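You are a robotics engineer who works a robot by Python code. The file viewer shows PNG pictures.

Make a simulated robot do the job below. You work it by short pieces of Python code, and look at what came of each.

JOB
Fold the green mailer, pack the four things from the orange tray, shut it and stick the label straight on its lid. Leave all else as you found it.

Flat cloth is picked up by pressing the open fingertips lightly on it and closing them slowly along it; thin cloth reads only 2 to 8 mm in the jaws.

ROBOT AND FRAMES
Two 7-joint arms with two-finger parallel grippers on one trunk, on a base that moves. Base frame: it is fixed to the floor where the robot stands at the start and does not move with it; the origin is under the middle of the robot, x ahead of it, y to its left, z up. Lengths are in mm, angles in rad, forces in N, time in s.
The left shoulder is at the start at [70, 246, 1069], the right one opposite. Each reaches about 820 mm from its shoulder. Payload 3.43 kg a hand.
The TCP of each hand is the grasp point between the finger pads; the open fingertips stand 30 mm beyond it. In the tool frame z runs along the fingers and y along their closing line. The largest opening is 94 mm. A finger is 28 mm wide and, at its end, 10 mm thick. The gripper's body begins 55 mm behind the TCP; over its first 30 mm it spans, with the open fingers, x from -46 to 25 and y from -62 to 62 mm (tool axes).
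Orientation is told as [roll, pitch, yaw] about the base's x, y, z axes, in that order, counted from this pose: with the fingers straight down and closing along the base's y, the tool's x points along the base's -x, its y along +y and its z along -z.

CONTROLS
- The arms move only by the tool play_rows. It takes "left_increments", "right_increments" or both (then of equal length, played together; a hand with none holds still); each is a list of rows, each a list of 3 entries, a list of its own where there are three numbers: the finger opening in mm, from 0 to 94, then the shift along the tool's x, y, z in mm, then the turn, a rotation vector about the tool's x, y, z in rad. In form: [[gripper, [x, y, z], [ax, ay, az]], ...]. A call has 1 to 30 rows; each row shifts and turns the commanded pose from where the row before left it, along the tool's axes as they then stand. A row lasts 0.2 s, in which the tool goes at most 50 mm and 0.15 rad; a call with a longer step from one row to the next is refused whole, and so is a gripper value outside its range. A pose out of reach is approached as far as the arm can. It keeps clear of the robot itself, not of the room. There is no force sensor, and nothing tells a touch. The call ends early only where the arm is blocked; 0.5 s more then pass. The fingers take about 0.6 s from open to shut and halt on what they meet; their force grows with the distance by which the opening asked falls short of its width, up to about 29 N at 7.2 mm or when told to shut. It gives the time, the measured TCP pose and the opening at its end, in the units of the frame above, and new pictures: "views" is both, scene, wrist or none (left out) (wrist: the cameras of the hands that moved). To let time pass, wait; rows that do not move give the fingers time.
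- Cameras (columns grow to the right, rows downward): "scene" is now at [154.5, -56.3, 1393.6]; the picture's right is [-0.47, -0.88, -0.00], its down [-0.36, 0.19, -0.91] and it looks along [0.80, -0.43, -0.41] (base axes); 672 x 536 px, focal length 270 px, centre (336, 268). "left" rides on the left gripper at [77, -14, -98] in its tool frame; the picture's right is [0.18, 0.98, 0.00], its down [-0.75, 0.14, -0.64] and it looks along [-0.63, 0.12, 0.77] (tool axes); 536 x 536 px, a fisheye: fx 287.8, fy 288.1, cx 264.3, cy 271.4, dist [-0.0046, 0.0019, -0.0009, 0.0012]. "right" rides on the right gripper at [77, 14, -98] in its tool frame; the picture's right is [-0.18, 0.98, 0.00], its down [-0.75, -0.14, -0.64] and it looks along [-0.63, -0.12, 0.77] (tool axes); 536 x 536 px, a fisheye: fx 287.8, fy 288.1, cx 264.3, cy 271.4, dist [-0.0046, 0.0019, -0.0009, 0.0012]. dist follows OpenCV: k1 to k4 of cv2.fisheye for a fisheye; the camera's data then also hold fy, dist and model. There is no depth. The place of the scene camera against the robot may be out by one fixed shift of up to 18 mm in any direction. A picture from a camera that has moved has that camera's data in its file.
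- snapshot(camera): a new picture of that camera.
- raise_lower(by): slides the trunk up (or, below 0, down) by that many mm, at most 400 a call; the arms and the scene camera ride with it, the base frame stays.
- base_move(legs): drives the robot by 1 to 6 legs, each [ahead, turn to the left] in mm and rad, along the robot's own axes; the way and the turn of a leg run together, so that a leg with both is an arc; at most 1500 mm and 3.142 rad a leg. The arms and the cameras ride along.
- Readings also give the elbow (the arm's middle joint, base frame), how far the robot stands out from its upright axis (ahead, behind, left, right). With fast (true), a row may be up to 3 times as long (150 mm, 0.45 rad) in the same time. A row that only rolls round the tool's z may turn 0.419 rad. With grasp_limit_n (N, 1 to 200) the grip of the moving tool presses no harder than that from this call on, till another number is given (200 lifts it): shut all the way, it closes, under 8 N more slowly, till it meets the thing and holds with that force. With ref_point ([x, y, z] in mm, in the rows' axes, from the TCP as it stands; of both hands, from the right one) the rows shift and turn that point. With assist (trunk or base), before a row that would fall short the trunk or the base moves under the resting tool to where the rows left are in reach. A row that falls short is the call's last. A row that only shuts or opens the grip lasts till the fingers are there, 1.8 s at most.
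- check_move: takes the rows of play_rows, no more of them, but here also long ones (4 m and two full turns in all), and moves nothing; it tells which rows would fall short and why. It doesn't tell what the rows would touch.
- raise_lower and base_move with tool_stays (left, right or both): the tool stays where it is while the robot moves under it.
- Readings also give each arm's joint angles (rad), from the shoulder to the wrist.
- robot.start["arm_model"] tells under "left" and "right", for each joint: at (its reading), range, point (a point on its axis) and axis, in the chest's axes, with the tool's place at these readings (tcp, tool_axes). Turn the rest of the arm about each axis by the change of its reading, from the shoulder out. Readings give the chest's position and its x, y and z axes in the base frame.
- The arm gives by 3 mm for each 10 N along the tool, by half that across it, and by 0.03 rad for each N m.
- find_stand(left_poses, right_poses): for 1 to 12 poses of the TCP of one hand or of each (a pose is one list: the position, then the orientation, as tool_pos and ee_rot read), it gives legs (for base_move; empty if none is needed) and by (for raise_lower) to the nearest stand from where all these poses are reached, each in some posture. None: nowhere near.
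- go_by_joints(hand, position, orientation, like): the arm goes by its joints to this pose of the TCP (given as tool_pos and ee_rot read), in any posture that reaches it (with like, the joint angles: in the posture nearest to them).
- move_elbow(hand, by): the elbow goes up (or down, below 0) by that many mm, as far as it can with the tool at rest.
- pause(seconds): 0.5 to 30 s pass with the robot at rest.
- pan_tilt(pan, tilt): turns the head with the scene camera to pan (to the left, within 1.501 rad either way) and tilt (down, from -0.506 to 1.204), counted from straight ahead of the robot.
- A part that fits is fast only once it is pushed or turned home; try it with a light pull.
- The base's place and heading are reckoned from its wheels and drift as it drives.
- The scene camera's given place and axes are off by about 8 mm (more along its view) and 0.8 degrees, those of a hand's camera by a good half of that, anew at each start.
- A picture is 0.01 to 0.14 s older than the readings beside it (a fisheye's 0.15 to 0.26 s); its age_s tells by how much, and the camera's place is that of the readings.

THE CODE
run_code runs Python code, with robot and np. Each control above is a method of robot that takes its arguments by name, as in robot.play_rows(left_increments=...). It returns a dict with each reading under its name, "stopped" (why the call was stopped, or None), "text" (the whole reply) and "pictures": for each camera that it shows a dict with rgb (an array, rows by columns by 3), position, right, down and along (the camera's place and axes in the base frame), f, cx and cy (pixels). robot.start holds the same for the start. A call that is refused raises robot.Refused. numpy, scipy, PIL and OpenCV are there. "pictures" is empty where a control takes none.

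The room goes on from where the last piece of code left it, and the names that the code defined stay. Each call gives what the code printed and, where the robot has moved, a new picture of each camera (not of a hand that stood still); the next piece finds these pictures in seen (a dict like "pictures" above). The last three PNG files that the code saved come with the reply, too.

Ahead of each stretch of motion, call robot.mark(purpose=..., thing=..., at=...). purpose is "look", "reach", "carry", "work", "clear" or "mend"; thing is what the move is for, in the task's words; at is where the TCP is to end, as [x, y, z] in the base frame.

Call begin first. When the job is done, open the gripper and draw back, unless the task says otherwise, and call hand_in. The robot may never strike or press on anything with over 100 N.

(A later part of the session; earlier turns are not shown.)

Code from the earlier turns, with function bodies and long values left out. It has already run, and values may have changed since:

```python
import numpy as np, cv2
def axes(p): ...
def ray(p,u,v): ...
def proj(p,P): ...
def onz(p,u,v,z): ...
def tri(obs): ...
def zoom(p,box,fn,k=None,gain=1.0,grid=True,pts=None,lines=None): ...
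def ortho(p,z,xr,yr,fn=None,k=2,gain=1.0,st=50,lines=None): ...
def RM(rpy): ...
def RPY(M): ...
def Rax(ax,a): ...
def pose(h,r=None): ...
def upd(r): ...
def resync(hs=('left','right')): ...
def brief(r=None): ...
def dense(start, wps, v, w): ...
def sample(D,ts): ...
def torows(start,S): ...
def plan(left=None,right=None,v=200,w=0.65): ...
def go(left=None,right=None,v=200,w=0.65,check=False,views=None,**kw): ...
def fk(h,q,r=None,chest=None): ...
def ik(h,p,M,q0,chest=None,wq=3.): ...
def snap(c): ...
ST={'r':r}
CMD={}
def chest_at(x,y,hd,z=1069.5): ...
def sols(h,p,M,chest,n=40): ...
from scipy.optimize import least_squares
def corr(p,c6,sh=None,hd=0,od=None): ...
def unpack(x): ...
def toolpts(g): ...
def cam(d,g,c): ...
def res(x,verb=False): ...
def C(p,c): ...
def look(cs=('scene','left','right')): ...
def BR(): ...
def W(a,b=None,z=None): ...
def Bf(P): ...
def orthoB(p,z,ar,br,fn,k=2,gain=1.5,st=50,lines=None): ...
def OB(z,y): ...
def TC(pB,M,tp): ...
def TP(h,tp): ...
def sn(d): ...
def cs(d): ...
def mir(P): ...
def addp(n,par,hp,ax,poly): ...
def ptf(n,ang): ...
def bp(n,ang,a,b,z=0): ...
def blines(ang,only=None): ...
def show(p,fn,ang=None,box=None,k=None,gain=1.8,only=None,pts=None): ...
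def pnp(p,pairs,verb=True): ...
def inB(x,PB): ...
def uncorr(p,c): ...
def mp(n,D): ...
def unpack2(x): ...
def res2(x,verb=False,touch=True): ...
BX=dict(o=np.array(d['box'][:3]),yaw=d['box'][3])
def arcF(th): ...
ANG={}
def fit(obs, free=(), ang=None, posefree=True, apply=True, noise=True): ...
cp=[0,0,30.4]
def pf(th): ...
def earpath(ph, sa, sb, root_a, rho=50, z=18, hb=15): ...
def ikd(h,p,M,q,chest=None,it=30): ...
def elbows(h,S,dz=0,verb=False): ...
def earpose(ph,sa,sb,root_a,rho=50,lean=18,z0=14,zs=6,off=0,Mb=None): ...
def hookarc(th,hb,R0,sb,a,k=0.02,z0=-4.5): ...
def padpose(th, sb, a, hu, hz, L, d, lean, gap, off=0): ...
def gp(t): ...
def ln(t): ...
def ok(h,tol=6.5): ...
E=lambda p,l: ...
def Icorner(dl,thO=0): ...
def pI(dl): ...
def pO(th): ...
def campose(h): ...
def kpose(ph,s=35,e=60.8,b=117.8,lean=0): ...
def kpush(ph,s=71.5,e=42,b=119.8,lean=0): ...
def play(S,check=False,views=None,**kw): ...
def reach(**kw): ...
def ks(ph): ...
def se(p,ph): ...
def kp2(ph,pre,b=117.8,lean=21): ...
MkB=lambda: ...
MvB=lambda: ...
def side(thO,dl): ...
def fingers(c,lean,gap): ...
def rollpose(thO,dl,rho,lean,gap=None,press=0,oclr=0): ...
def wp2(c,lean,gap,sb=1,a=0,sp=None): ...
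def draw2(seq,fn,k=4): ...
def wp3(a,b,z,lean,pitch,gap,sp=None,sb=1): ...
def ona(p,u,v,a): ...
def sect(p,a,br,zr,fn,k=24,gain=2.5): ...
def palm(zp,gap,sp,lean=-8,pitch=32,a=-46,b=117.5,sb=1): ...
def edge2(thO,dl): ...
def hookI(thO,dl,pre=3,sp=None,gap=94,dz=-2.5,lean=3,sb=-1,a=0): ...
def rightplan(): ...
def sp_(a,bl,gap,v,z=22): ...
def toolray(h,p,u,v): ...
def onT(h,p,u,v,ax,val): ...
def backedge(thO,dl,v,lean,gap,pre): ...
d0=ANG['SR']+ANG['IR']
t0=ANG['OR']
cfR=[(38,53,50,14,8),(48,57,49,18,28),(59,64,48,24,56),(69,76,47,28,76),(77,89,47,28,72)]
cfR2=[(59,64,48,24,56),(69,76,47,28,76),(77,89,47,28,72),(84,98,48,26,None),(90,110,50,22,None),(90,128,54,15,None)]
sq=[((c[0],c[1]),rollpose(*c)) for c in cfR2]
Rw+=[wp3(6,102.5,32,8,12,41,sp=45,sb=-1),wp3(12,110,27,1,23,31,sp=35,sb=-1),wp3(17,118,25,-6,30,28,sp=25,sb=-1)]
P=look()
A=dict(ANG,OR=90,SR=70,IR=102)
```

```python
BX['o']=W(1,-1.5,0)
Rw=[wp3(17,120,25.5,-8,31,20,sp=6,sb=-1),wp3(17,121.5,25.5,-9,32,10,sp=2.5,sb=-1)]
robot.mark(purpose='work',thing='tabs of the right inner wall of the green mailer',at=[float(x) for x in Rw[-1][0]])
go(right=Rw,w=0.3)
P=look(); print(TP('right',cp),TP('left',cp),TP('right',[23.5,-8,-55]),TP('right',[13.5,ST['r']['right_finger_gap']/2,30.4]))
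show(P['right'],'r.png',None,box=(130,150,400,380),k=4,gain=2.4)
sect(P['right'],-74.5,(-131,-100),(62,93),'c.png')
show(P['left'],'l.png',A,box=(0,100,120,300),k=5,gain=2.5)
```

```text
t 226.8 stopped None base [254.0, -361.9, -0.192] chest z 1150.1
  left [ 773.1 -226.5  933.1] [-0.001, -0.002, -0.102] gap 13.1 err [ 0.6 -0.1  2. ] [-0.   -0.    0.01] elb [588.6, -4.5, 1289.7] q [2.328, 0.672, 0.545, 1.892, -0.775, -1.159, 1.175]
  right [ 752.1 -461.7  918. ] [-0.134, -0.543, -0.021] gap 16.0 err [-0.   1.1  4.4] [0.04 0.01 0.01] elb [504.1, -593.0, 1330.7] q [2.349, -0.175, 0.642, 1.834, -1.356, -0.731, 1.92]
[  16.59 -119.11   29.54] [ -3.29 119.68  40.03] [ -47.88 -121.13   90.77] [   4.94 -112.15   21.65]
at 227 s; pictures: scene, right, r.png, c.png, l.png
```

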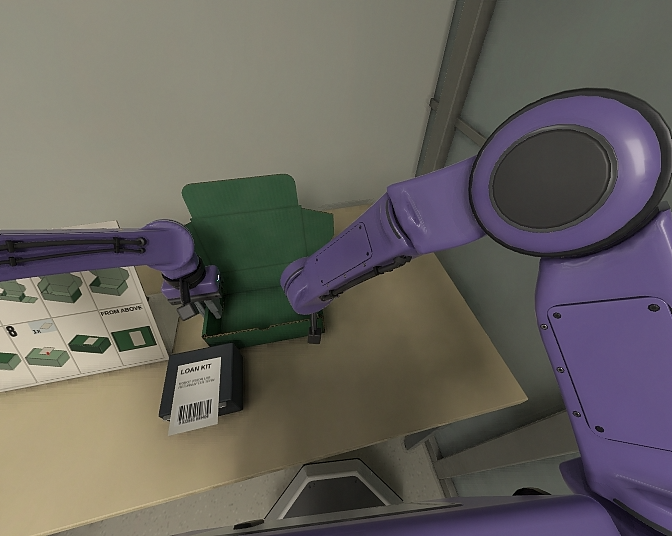

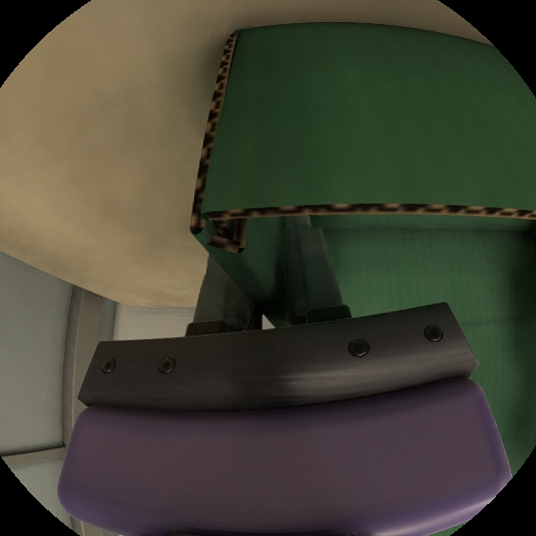

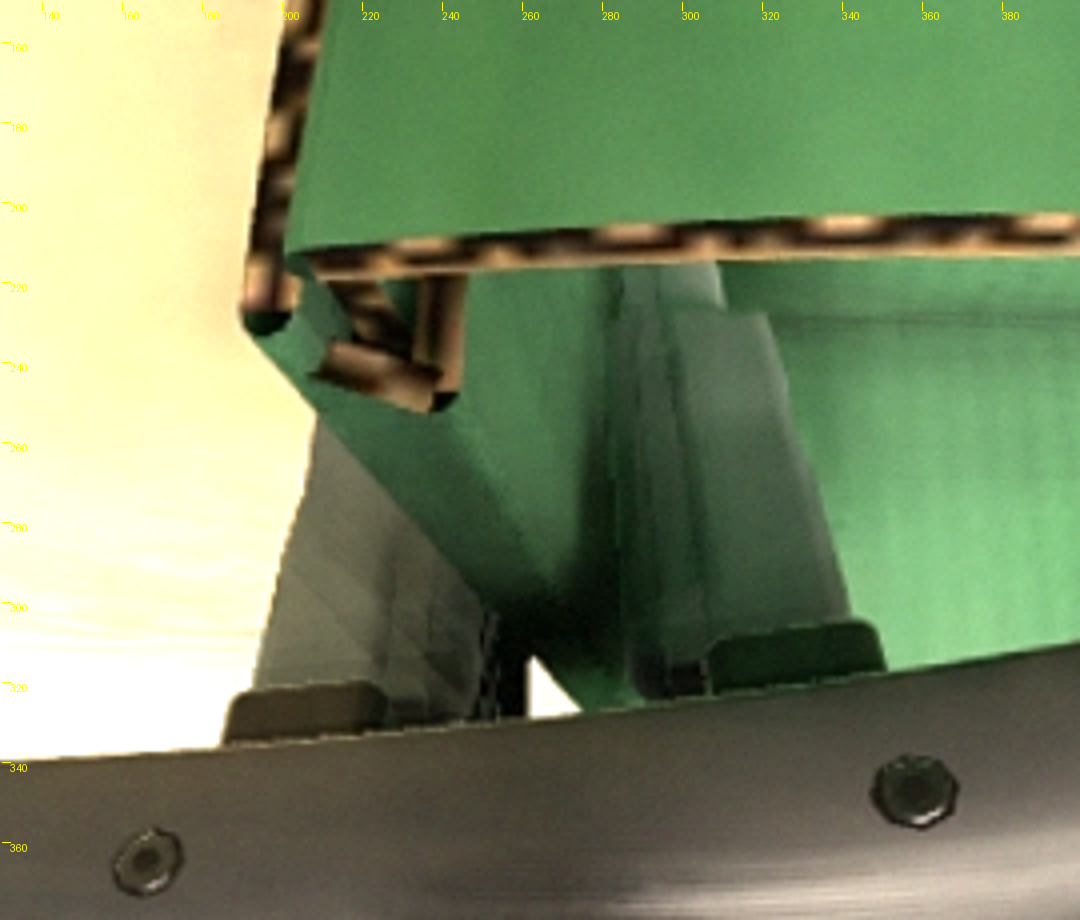

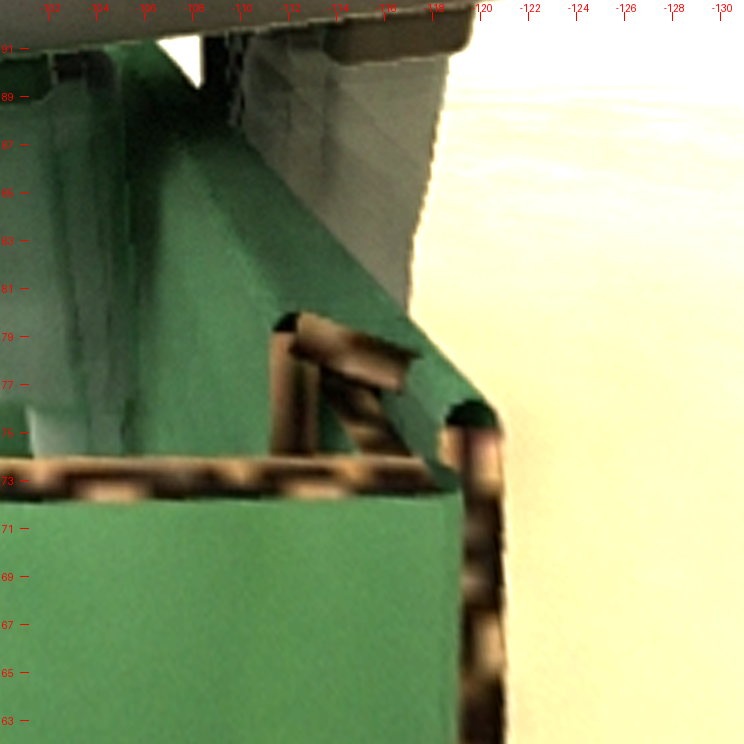

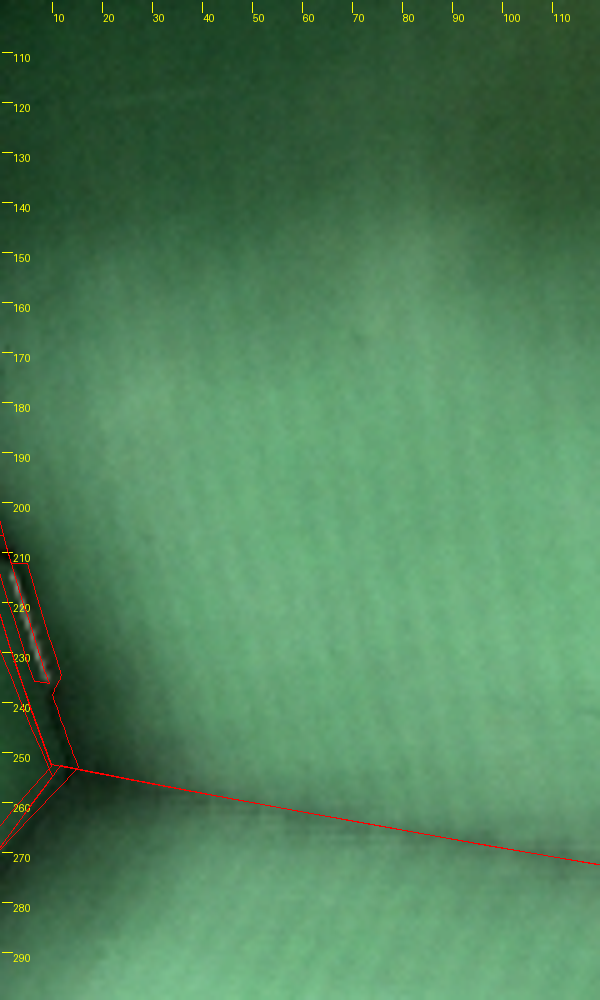

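```python
BX['o']=W(0,1.3,0)
Rw=[wp3(17,121,26,-8.5,32,19,sp=5,sb=-1),palm(83,20,22,b=120.5,sb=-1),palm(80,16.5,8,b=121,sb=-1),palm(63,16.5,14,b=120.5,sb=-1)]
robot.mark(purpose='work',thing='top of the right inner wall of the green mailer',at=[float(x) for x in Rw[-1][0]])
go(right=Rw,w=0.3)
P=look(); print(TP('right',cp),TP('left',cp),TP('right',[23.5,-8,-55]),TP('right',[13.5,ST['r']['right_finger_gap']/2,30.4]))
show(P['right'],'r.png',None,box=(130,200,400,400),k=4,gain=2.4)
sect(P['right'],-74.5,(-131,-100),(62,93),'c.png')
show(P['left'],'l.png',None,box=(0,150,120,300),k=5,gain=2.5)
```

```text
t 229.5 stopped None base [254.0, -361.9, -0.192] chest z 1150.2
  left [ 771.5 -225.9  930.9] [0.0, -0.002, -0.101] gap 13.1 err [-1.   0.5 -0.2] [-0.   -0.    0.01] elb [587.5, -5.9, 1291.8] q [2.328, 0.67, 0.543, 1.89, -0.775, -1.159, 1.176]
  right [ 753.9 -462.8  903.5] [-0.138, -0.538, -0.023] gap 18.6 err [-0.6 -1.2 12.8] [0.02 0.01 0.01] elb [515.0, -606.0, 1317.0] q [2.272, -0.145, 0.66, 1.805, -1.403, -0.789, 1.946]
[  18.36 -121.48   14.98] [ -4.94 118.84  37.83] [ -45.82 -123.     76.52] [   6.69 -113.21    6.96]
at 230 s; pictures: scene, right, r.png, c.png, l.png
```

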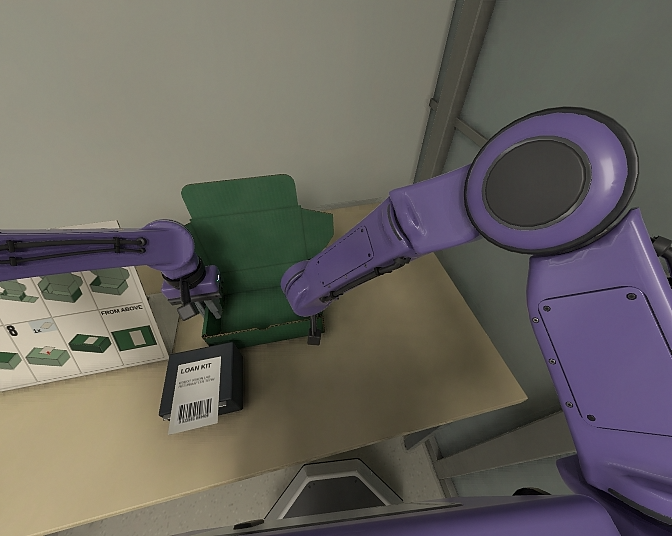

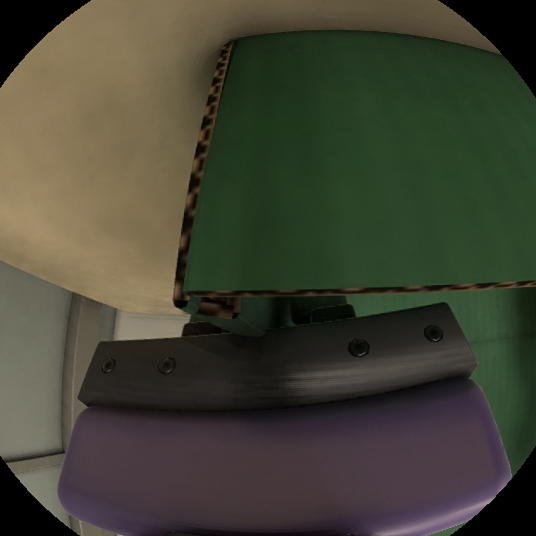

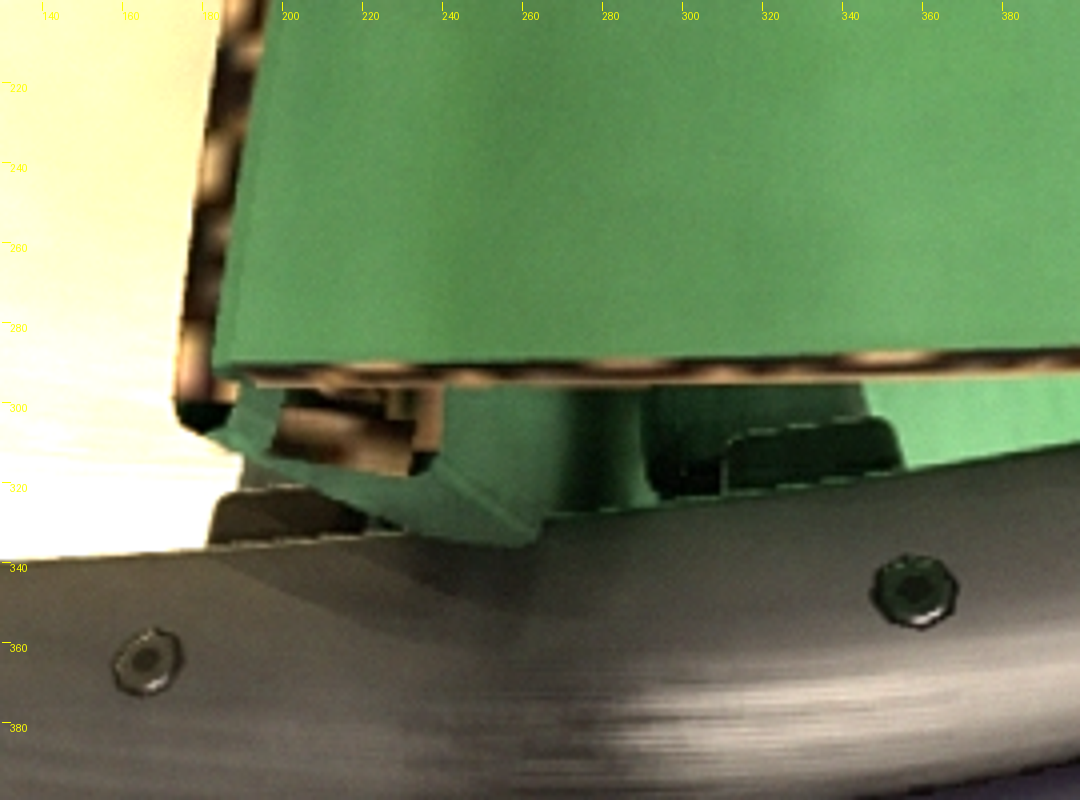

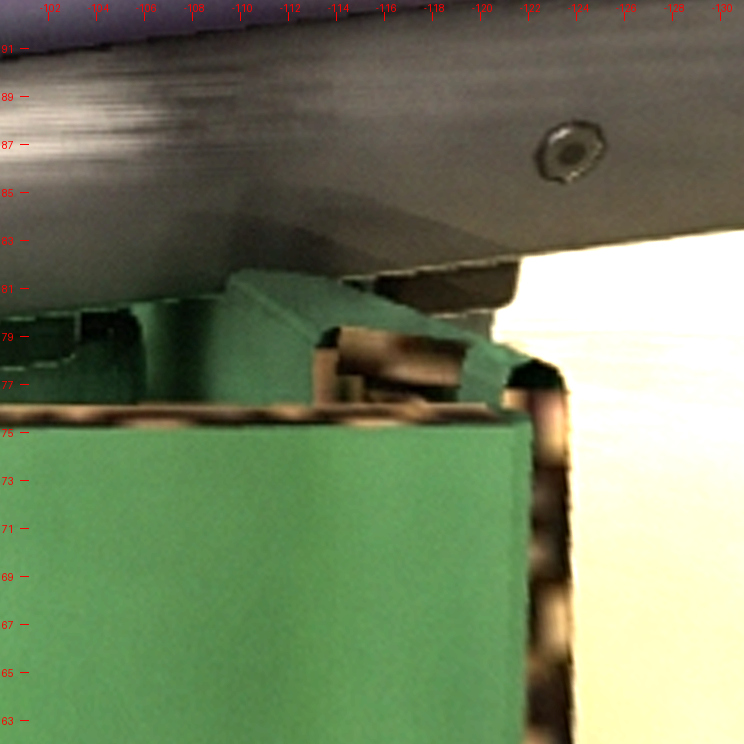

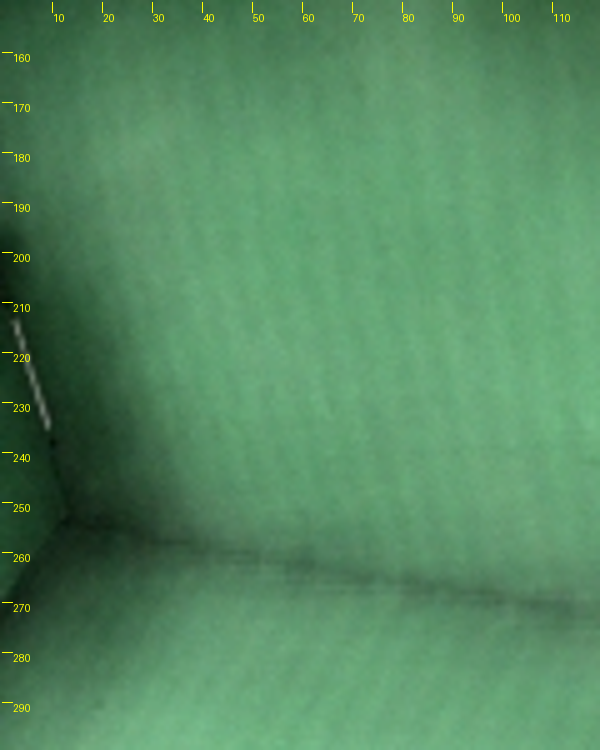

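```python
Rw=[palm(60.5,16.5,10,b=120.5,sb=-1)]
robot.mark(purpose='work',thing='top of the right inner wall of the green mailer',at=[float(x) for x in Rw[-1][0]])
go(right=Rw,w=0.3); P0=look(['right']); sect(P0['right'],-74.5,(-131,-100),(62,93),'c0.png')
Rw=[palm(77,16.5,30,b=121,sb=-1),palm(79,30,8,b=119.5,sb=-1),palm(90,42,30,b=118,sb=-1)]
robot.mark(purpose='clear',thing='right inner wall of the green mailer',at=[float(x) for x in Rw[-1][0]])
go(right=Rw,w=0.3)
P=look(); print(TP('right',cp),TP('left',cp))
sect(P['right'],-74.5,(-131,-100),(62,93),'c.png')
show(P['left'],'l.png',None,box=(0,100,120,300),k=5,gain=2.5)
```

```text
t 230.6 stopped None base [254.0, -361.9, -0.192] chest z 1150.1
  left [ 771.3 -225.8  930.9] [0.0, -0.002, -0.101] gap 13.1 err [-1.2  0.6 -0.2] [-0.   -0.    0.01] elb [589.3, -3.1, 1292.4] q [2.328, 0.67, 0.543, 1.892, -0.775, -1.159, 1.176]
  right [ 753.7 -461.7  903.3] [-0.14, -0.533, -0.026] gap 18.6 err [-0.8 -0.1 15.1] [0.02 0.02 0.01] elb [513.9, -600.7, 1311.1] q [2.271, -0.145, 0.66, 1.803, -1.395, -0.789, 1.939]
t 233.2 stopped None base [254.0, -361.9, -0.192] chest z 1149.4
  left [ 774.4 -227.3  932.3] [-0.003, -0.003, -0.109] gap 13.1 err [ 1.9 -0.9  1.2] [-0. -0. -0.] elb [587.5, -5.3, 1293.8] q [2.332, 0.672, 0.546, 1.895, -0.775, -1.159, 1.171]
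  right [ 754.6 -458.2  917.4] [-0.163, -0.55, -0.018] gap 44.7 err [-0.1  0.9 -0.3] [0. 0. 0.] elb [505.2, -598.5, 1324.2] q [2.316, -0.159, 0.675, 1.812, -1.351, -0.819, 1.937]
[  18.9  -117.48   29.16] [ -1.88 117.66  39.23]
at 233 s; pictures: scene, right, c0.png, c.png, l.png
```

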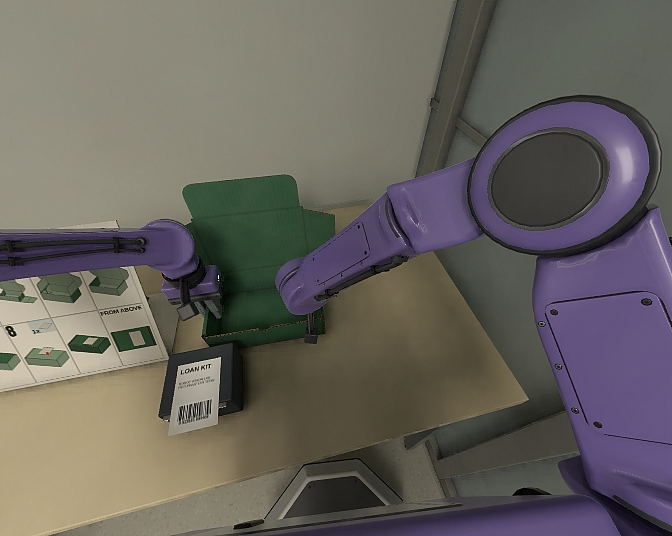

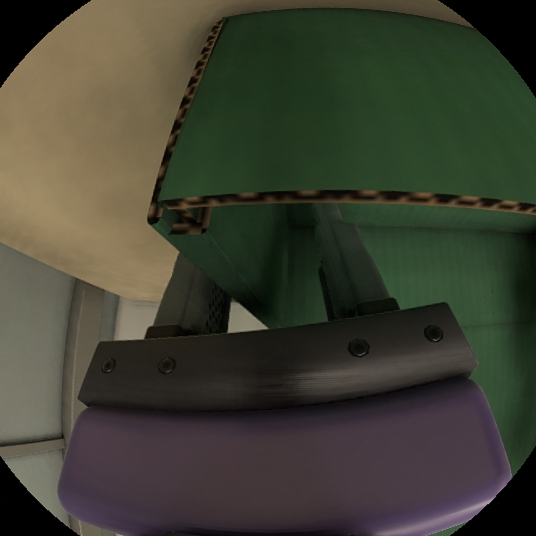

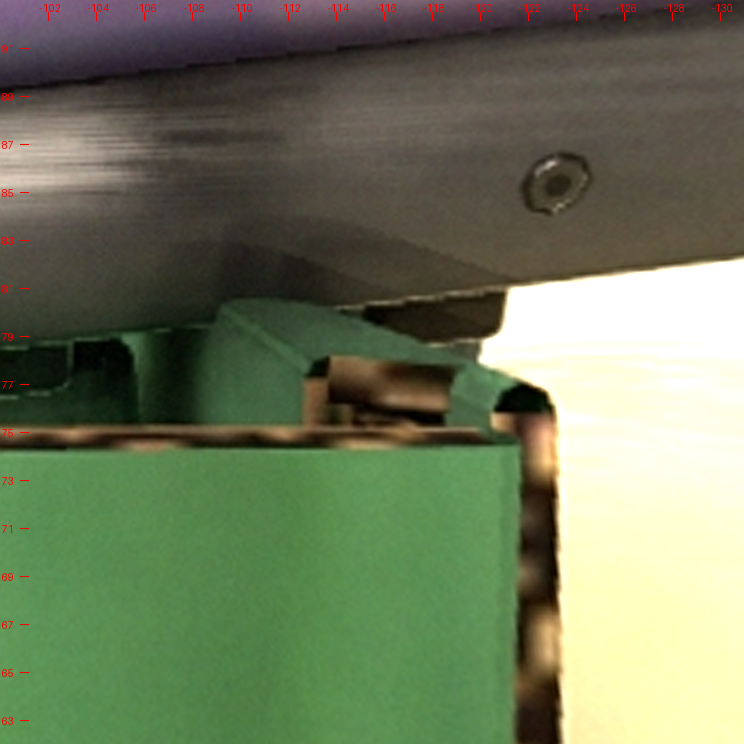

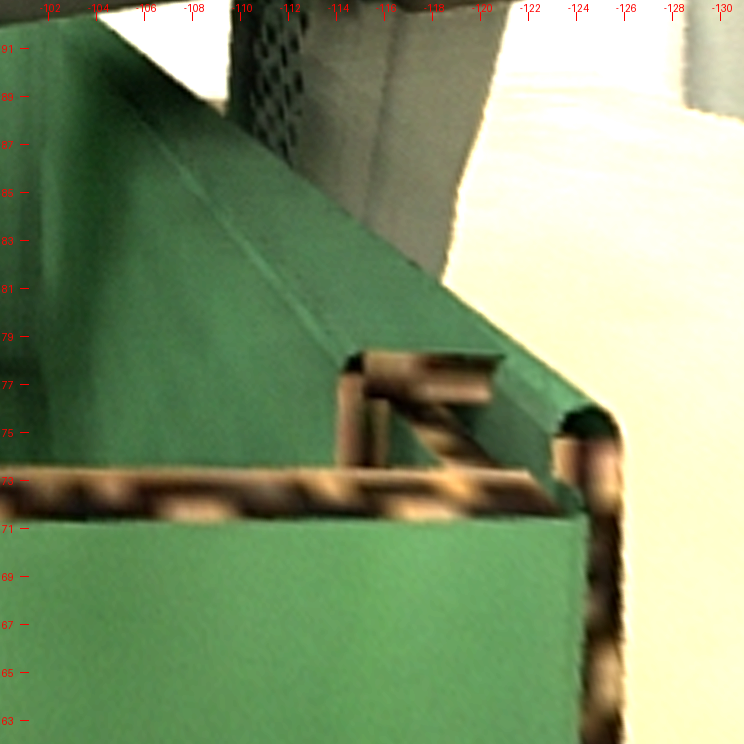

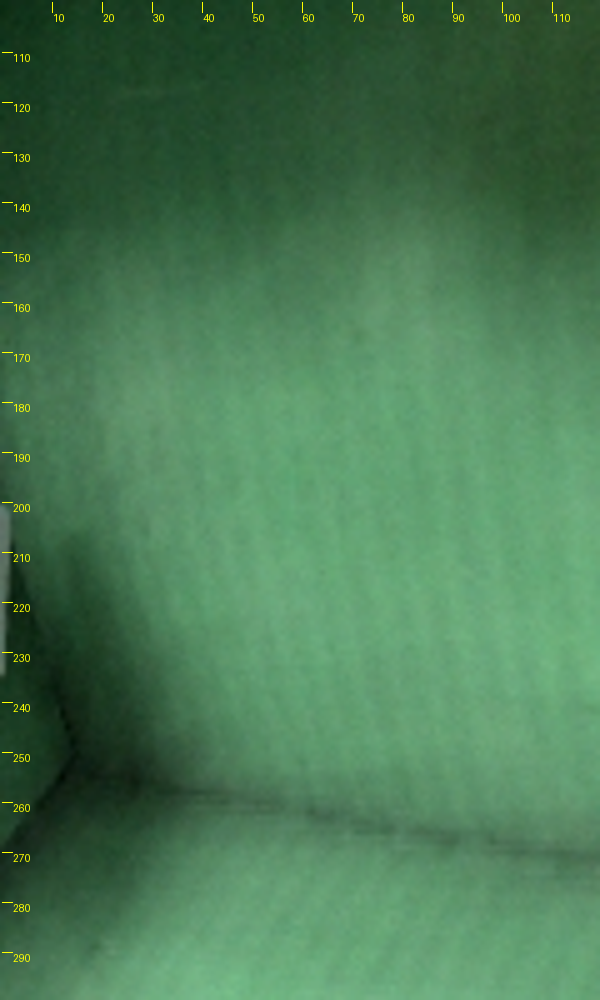

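```python
ANG.update(OR=90,SR=90,IR=90)
Rw=[wp3(14,118,60,-4,24,42,sp=120,sb=-1),wp3(6,120,105,0,12,42,sb=-1),wp3(-30,190,165,0,5,42,sb=-1),wp3(-70,290,190,0,5,42,sb=-1)]
elbows('right',plan(right=Rw)['right'])
Rw=Rw[:2]
robot.mark(purpose='clear',thing='right wall of the green mailer',at=[float(x) for x in Rw[-1][0]])
go(right=Rw,v=170)
P=look()
show(P['right'],'r.png',None,box=(420,40,536,260),k=5,gain=2.5)
robot.mark(purpose='look',thing='orange tray and the way to it',at=[float(x) for x in Rw[-1][0]])
r=upd(robot.pan_tilt(pan=1.1,tilt=0.75)); PS=look(['scene'])['scene']; show(PS,'s.png',None,k=2,gain=1.2)
```

```text
right dz 0 elbow min y [ 376.91 -815.78 1337.61] max j1 2.6 end [ 376.91 -815.78 1337.61    2.6     0.72    0.77    2.     -0.54   -1.5     1.25] emax 0.1
t 234.7 stopped None base [254.0, -361.9, -0.192] chest z 1149.2
  left [ 774.3 -227.4  932.3] [-0.003, -0.003, -0.111] gap 13.1 err [ 1.8 -1.   1.2] [-0. -0. -0.] elb [587.5, -5.3, 1293.8] q [2.33, 0.672, 0.546, 1.897, -0.778, -1.157, 1.171]
  right [ 752.8 -464.2  996. ] [0.004, -0.206, -0.105] gap 41.8 err [ 2.  -0.3 -1.4] [0. 0. 0.] elb [502.9, -684.0, 1318.2] q [2.262, 0.154, 0.895, 1.663, -0.733, -1.154, 1.414]
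at 237 s; pictures: scene, right, r.png, s.png
```

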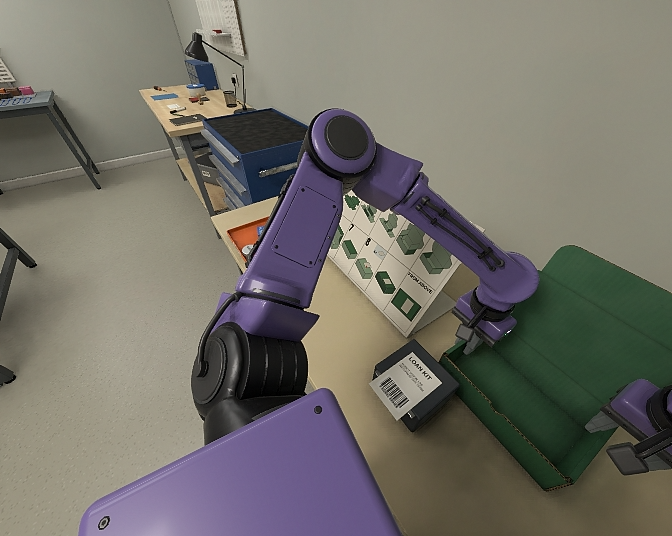

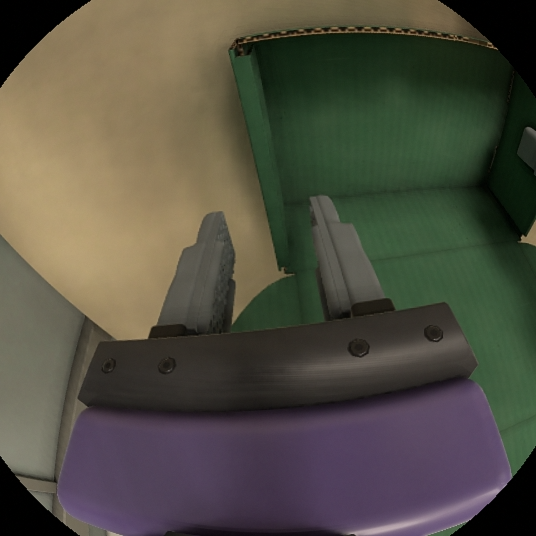

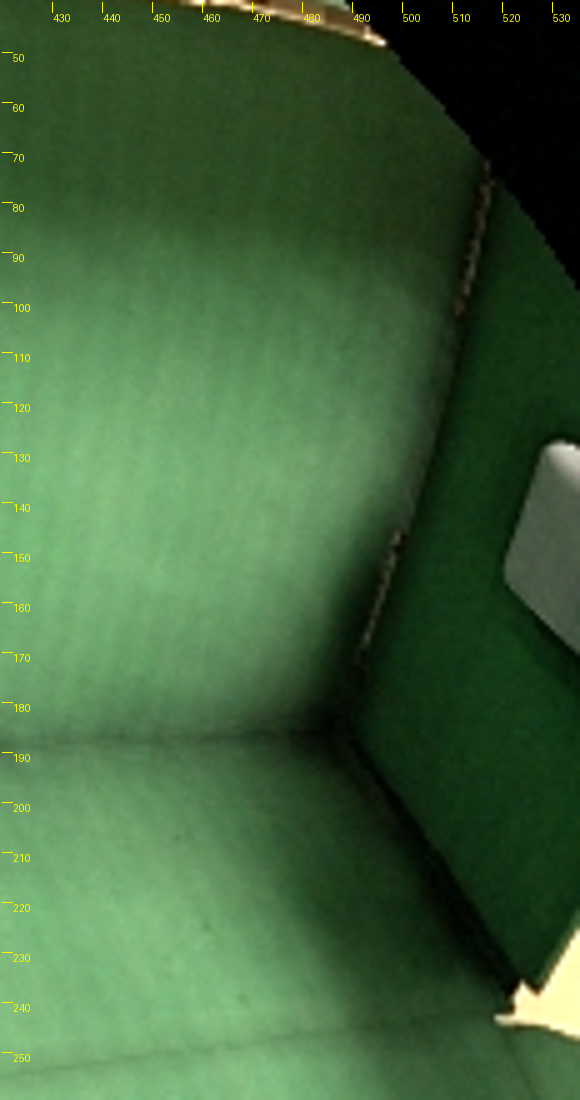

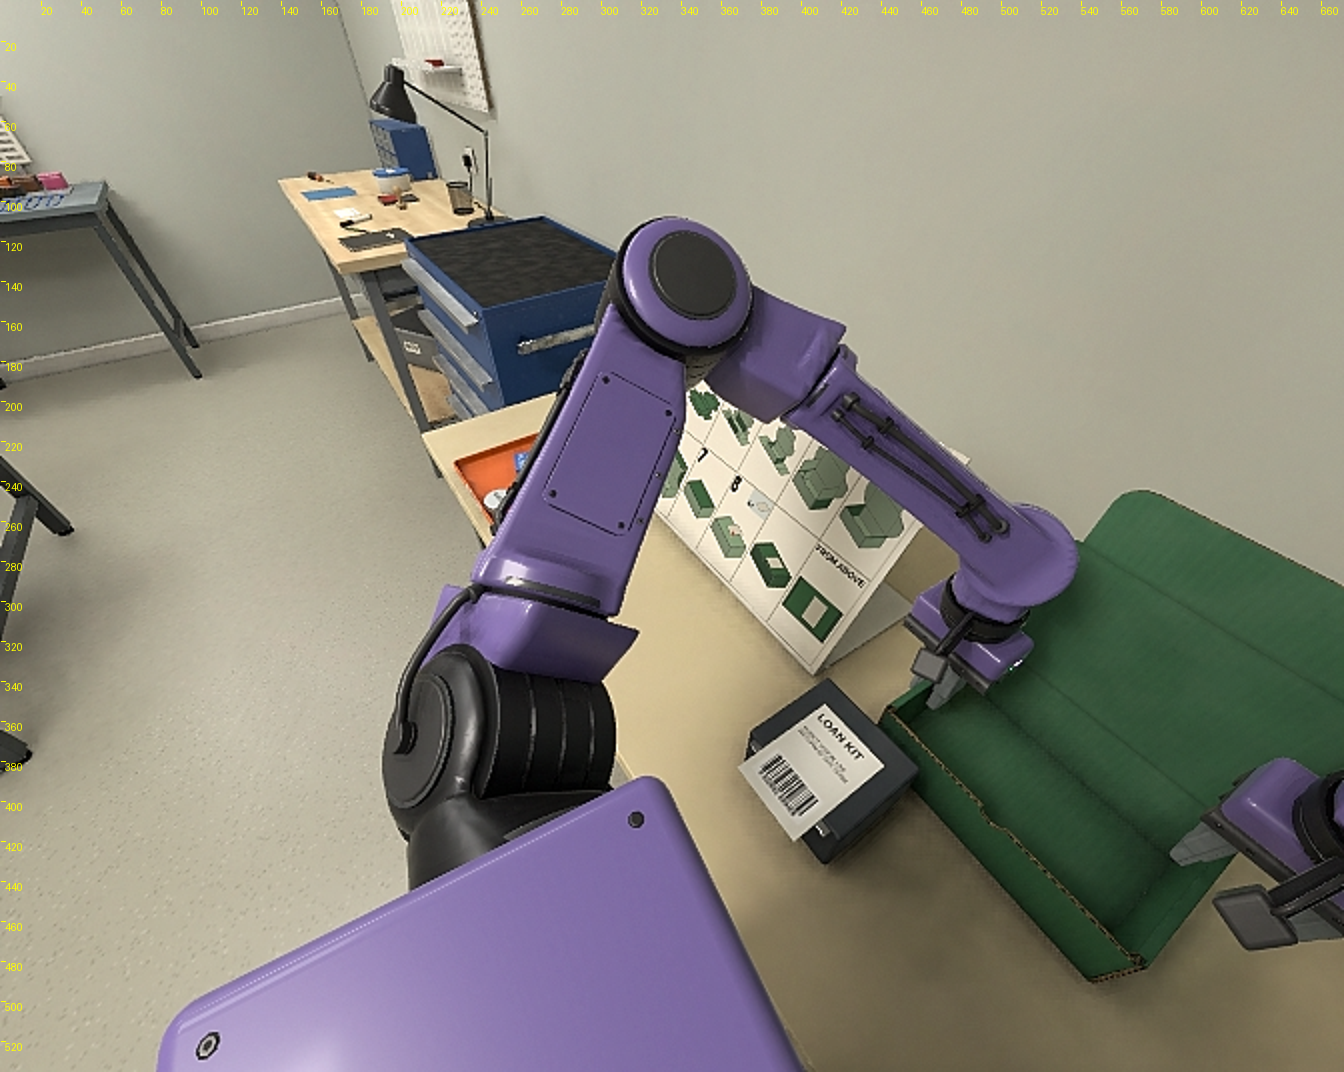

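```python
print([onz(PS,u,v,0) for u,v in[(35,266),(12,379),(100,188)]],'cart',[onz(PS,u,v,z) for u,v,z in[(241,153,950),(241,153,1000)]])
def sim(st,legs,n=20):
    x,y,h=st; out=[(x,y,h)]
    for L,T in legs:
        for i in range(n):
            hm=h+T/n/2; x+=L/n*np.cos(hm); y+=L/n*np.sin(hm); h+=T/n; out.append((x,y,h))
    return np.array(out)
st=ST['r']['robot x, y, heading']; tgt=np.array([107,38,-0.083])
def mk(v): return [[v[0],0.2],[90,1.2],[v[1],0],[130,tgt[2]-st[2]-1.4]]
sol=least_squares(lambda v: sim(st,mk(v))[-1,:2]-tgt[:2],[-230,200]); legs=mk(sol.x); print(legs)
tr=sim(st,legs); print(tr[::20], 'min x',tr[:,0].min())
def torob(Pw,st): return (np.array(Pw)-[st[0],st[1],0])@Rax([0,0,1],st[2])
pts=np.array([torob(W(*q),st) for q in[(79,123,-3),(79,-123,-3),(-79,123,-3),(95,177,150),(95,-177,150),(104,104,298),(104,-104,298)]])+[0,0,95]; print(pts)
allp=np.array([pts@Rax([0,0,1],h).T+[x,y,0] for x,y,h in tr])
for i in range(len(pts)):
    q=allp[:,i]; m=q[:,1]>-150; print(pts[i].round(), 'card clearance',(722+(q[m,2]-860)*0.39-q[m,0]).min().round(),'end',q[-1].round())
```

```text
[array([-563.75, 2348.94,    0.  ]), array([-639.74, 1279.7 ,    0.  ]), array([ -18.55, 3533.72,    0.  ])] cart [array([798.79, 994.12, 950.  ]), array([ 754.39,  861.68, 1000.  ])]
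[[np.float64(-415.9058725010369), 0.2], [90, 1.2], [np.float64(266.0589755966025), 0], [130, np.float64(-1.291)]]
[[ 254.   -361.9    -0.19]
 [-159.46 -323.75    0.01]
 [ -89.93 -275.37    1.21]
 [   4.49  -26.63    1.21]
 [ 107.     38.     -0.08]] min x -159.45882274857445
[[ 565.38  243.59  954.67]
 [ 586.43   -1.51  954.67]
 [ 407.96  230.07  954.67]
 [ 576.7   298.76 1107.67]
 [ 606.99  -53.94 1107.67]
 [ 591.91  226.8  1255.67]
 [ 609.71   19.56 1255.67]]
[565. 244. 955.] card clearance 68.0 end [691. 234. 955.]
[586.  -2. 955.] card clearance 68.0 end [691. -12. 955.]
[408. 230. 955.] card clearance 226.0 end [533. 233. 955.]
[ 577.  299. 1108.] card clearance 9.0 end [ 706.  288. 1108.]
[ 607.  -54. 1108.] card clearance 111.0 end [ 707.  -66. 1108.]
[ 592.  227. 1256.] card clearance 161.0 end [ 716.  215. 1256.]
[ 610.   20. 1256.] card clearance 160.0 end [ 716.    7. 1256.]
at 237 s; pictures: none, as the robot has not moved
```

```python
def mk(v): return [[v[0],0.0],[25,1.66],[v[1],0],[70,tgt[2]-st[2]-1.66]]
sol=least_squares(lambda v: sim(st,mk(v))[-1,:2]-tgt[:2],[-230,200]); legs=[[round(float(a),1),round(float(b),3)] for a,b in mk(sol.x)]; print(legs)
tr=sim(st,legs); print(tr[::20], 'min x',tr[:,0].min())
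allp=np.array([pts@Rax([0,0,1],h).T+[x,y,0] for x,y,h in tr])
for i in range(len(pts)):
    q=allp[:,i]; m=q[:,1]>-150; print(pts[i].round(), 'card clearance',(722+(q[m,2]-860)*0.39-q[m,0]).min().round(),'end',q[-1].round())
for n,Pw in(('r elbow',ST['r']['right_elbow']),('l elbow',ST['r']['left_elbow'])):
    e=torob(Pw,st); q=np.array([Rax([0,0,1],h)@e+[x,y,0] for x,y,h in tr]); print(n,q[:,1].min().round(),q[:,1].max().round(),q[:,0].max().round())
print(ST['r']['text'])
```

```text
[[-248.9, 0.0], [25.0, 1.66], [300.4, 0.0], [70.0, -1.551]]
[[ 254.   -361.9    -0.19]
 [   9.67 -314.4    -0.19]
 [  27.53 -301.16    1.47]
 [  58.36   -2.35    1.47]
 [ 107.01   38.01   -0.08]] min x 9.673648616100168
[565. 244. 955.] card clearance 68.0 end [691. 234. 955.]
[586.  -2. 955.] card clearance 68.0 end [691. -12. 955.]
[408. 230. 955.] card clearance 226.0 end [533. 233. 955.]
[ 577.  299. 1108.] card clearance 100.0 end [ 706.  288. 1108.]
[ 607.  -54. 1108.] card clearance 108.0 end [ 707.  -66. 1108.]
[ 592.  227. 1256.] card clearance 161.0 end [ 716.  215. 1256.]
[ 610.   20. 1256.] card clearance 160.0 end [ 716.    7. 1256.]
r elbow -682.0 275.0 504.0
l elbow -5.0 520.0 588.0
t: 236.5
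left_tool_pos: [774.2, -227.4, 932.3]
left_ee_rot: [-0.001, -0.003, -0.111]
left_finger_gap: 13.1
left_joint angles: [2.33, 0.672, 0.545, 1.897, -0.778, -1.157, 1.171]
left_elbow: [587.5, -5.3, 1293.8]
right_tool_pos: [752.8, -464.2, 995.8]
right_ee_rot: [0.003, -0.206, -0.108]
right_finger_gap: 41.8
right_joint angles: [2.262, 0.154, 0.895, 1.663, -0.733, -1.154, 1.415]
right_elbow: [503.7, -681.9, 1321.4]
trunk travel left (down, up): [-729.0, 111.0]
robot x, y, heading: [254.0, -361.9, -0.192]
stands out: [541.0, 272.0, 494.0, 336.0]
chest position: [254.5, -362.4, 1149.2]
chest axes: [[0.9816, -0.1909, 0.0003], [0.1909, 0.9816, 0.0], [-0.0003, 0.0, 1.0]]
head pan, tilt: [1.101, 0.752]
at 237 s; pictures: none, as the robot has not moved
```

```python
pL0,ML0=pose('left'); relB=(ML0.T@(BX['o']-pL0),ML0.T@BR())
robot.mark(purpose='carry',thing='green mailer',at=[float(x) for x in pL0+[0,0,95]])
r=upd(robot.raise_lower(by=95))
for h in CMD: CMD[h][0]=CMD[h][0]+[0,0,95]
brief()
BX['o']=BX['o']+[0,0,95]
P=look(); show(P['scene'],'s.png',ANG,box=(340,200,672,536),k=3,gain=1.3); show(P['left'],'l.png',ANG,k=2,gain=1.5)
```

```text
t 238.3 stopped None base [254.0, -361.9, -0.192] chest z 1242.8
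  left [ 773.1 -227.4 1024.3] [0.003, 0.003, -0.112] gap 13.1 err [ 0.6 -1.  -1.8] [ 0.  0. -0.] elb [591.1, -2.9, 1386.1] q [2.318, 0.677, 0.559, 1.892, -0.784, -1.171, 1.182]
  right [ 753.5 -463.3 1091.6] [0.001, -0.204, -0.109] gap 41.8 err [ 2.7  0.6 -0.8] [ 0.    0.01 -0.  ] elb [502.7, -685.4, 1414.3] q [2.26, 0.154, 0.897, 1.663, -0.733, -1.157, 1.417]
at 238 s; pictures: scene, right, left, s.png, l.png
```

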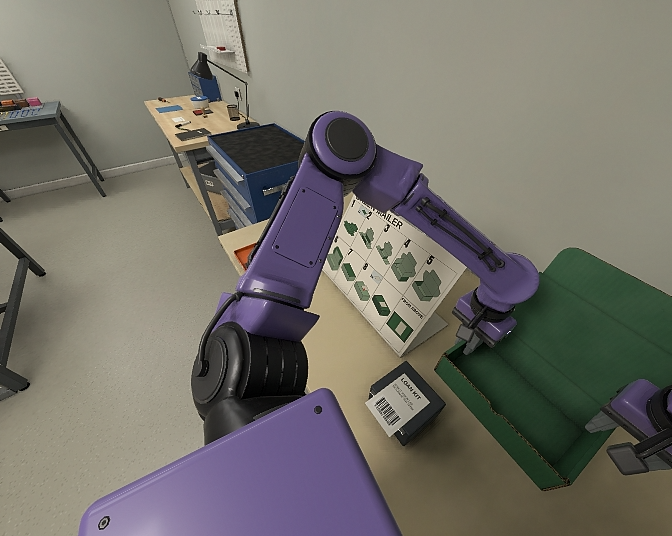

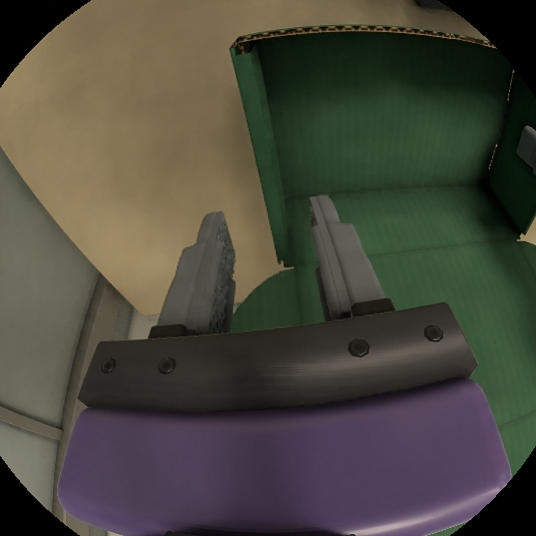

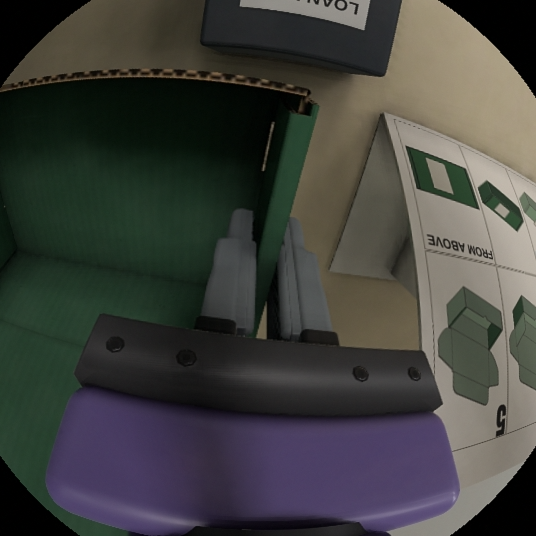

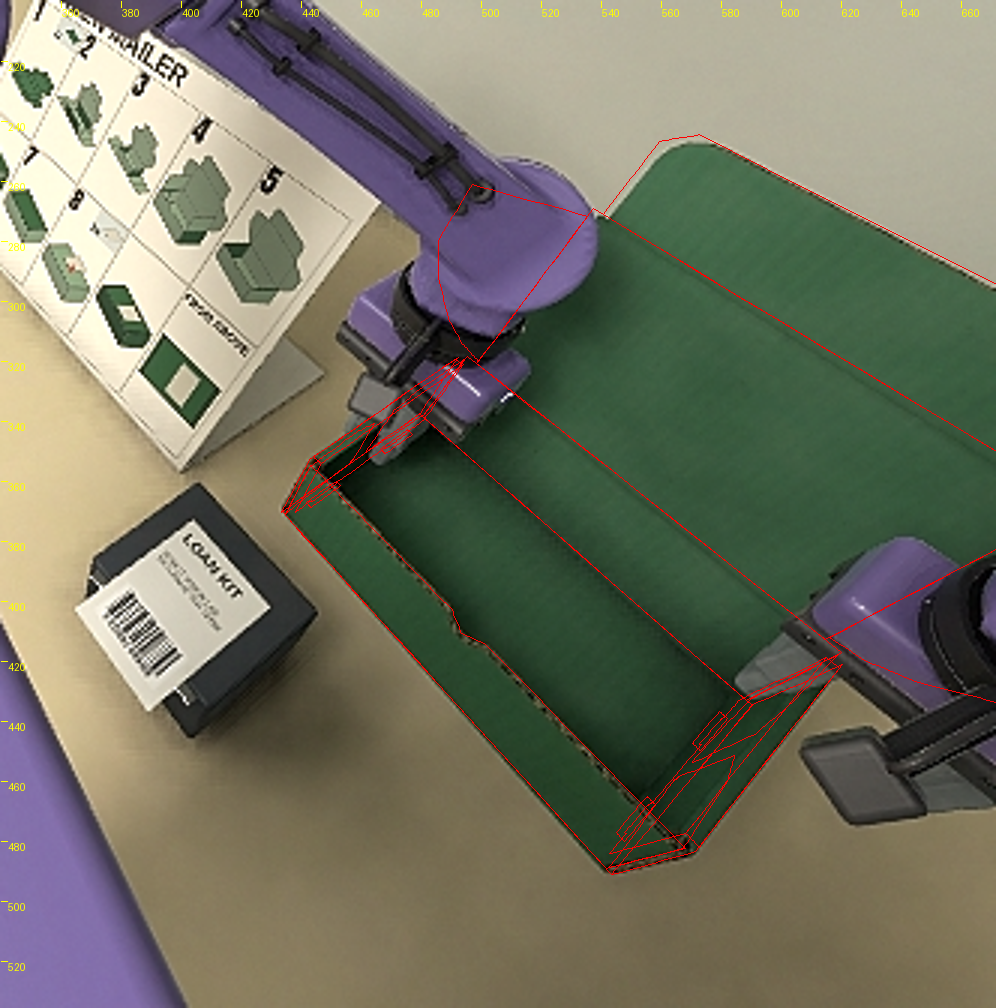

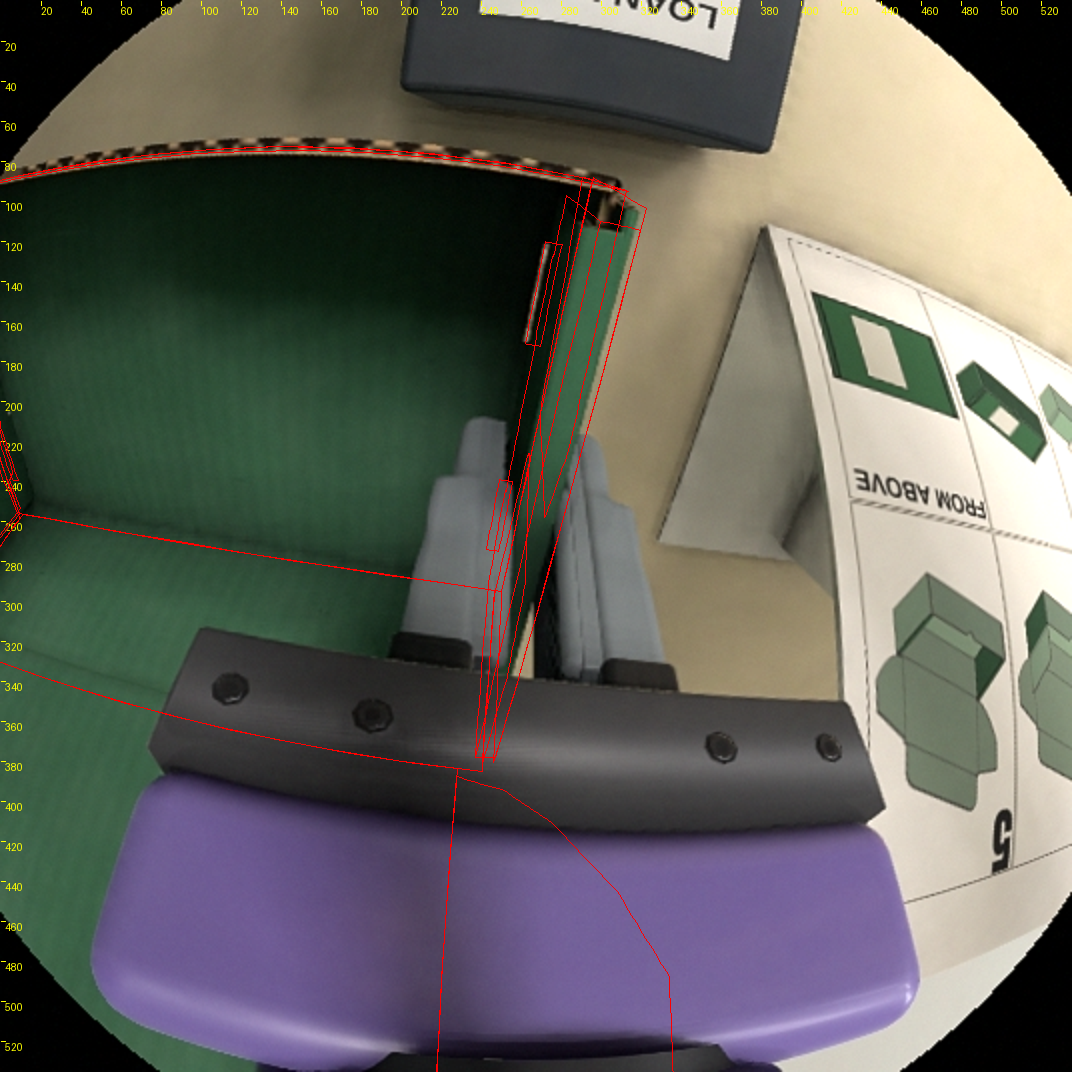

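```python
P_card=P['left']; P_disp=P['scene']
st0=ST['r']['robot x, y, heading']
robot.mark(purpose='carry',thing='green mailer',at=[612.,230.,1025.])
r=upd(robot.base_move(legs=legs)); print(r['stopped'],r['robot x, y, heading'])
st1=r['robot x, y, heading']; Rz=Rax([0,0,1],st1[2]-st0[2]); T=lambda p: Rz@(np.array(p)-[st0[0],st0[1],0])+[st1[0],st1[1],0]
for h in CMD: CMD[h][0]=T(CMD[h][0]); CMD[h][1]=Rz@CMD[h][1]
BX['o']=T(BX['o']); BX['yaw']+=st1[2]-st0[2]; brief(); print(BX)
robot.mark(purpose='look',thing='free table space and orange tray',at=[float(x) for x in pose('left')[0]])
r=upd(robot.pan_tilt(pan=0.2,tilt=0.85))
P=look(); show(P['scene'],'s.png',ANG,k=2,gain=1.2,only=['B','F','K','T','U']); show(P['left'],'l.png',None,k=2,gain=1.3)
```

```text
None [102.8, 35.7, -0.075]
t 249.8 stopped None base [102.8, 35.7, -0.075] chest z 1243.2
  left [ 601.1  234.2 1025.7] [-0.001, 0.002, 0.01] gap 13.1 err [-0.8  3.4 -0.4] [-0.  0.  0.] elb [391.3, 434.0, 1387.3] q [2.321, 0.675, 0.555, 1.892, -0.778, -1.169, 1.178]
  right [ 608.2   -4.3 1091.9] [0.001, -0.204, 0.01] gap 41.8 err [ 0.1  3.3 -0.5] [ 0.    0.01 -0.  ] elb [388.9, -249.8, 1415.5] q [2.264, 0.15, 0.894, 1.662, -0.728, -1.155, 1.414]
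{'o': array([607.16, 112.4 , 957.67]), 'yaw': np.float64(0.010674660824780427)}
at 251 s; pictures: scene, right, left, s.png, l.png
```

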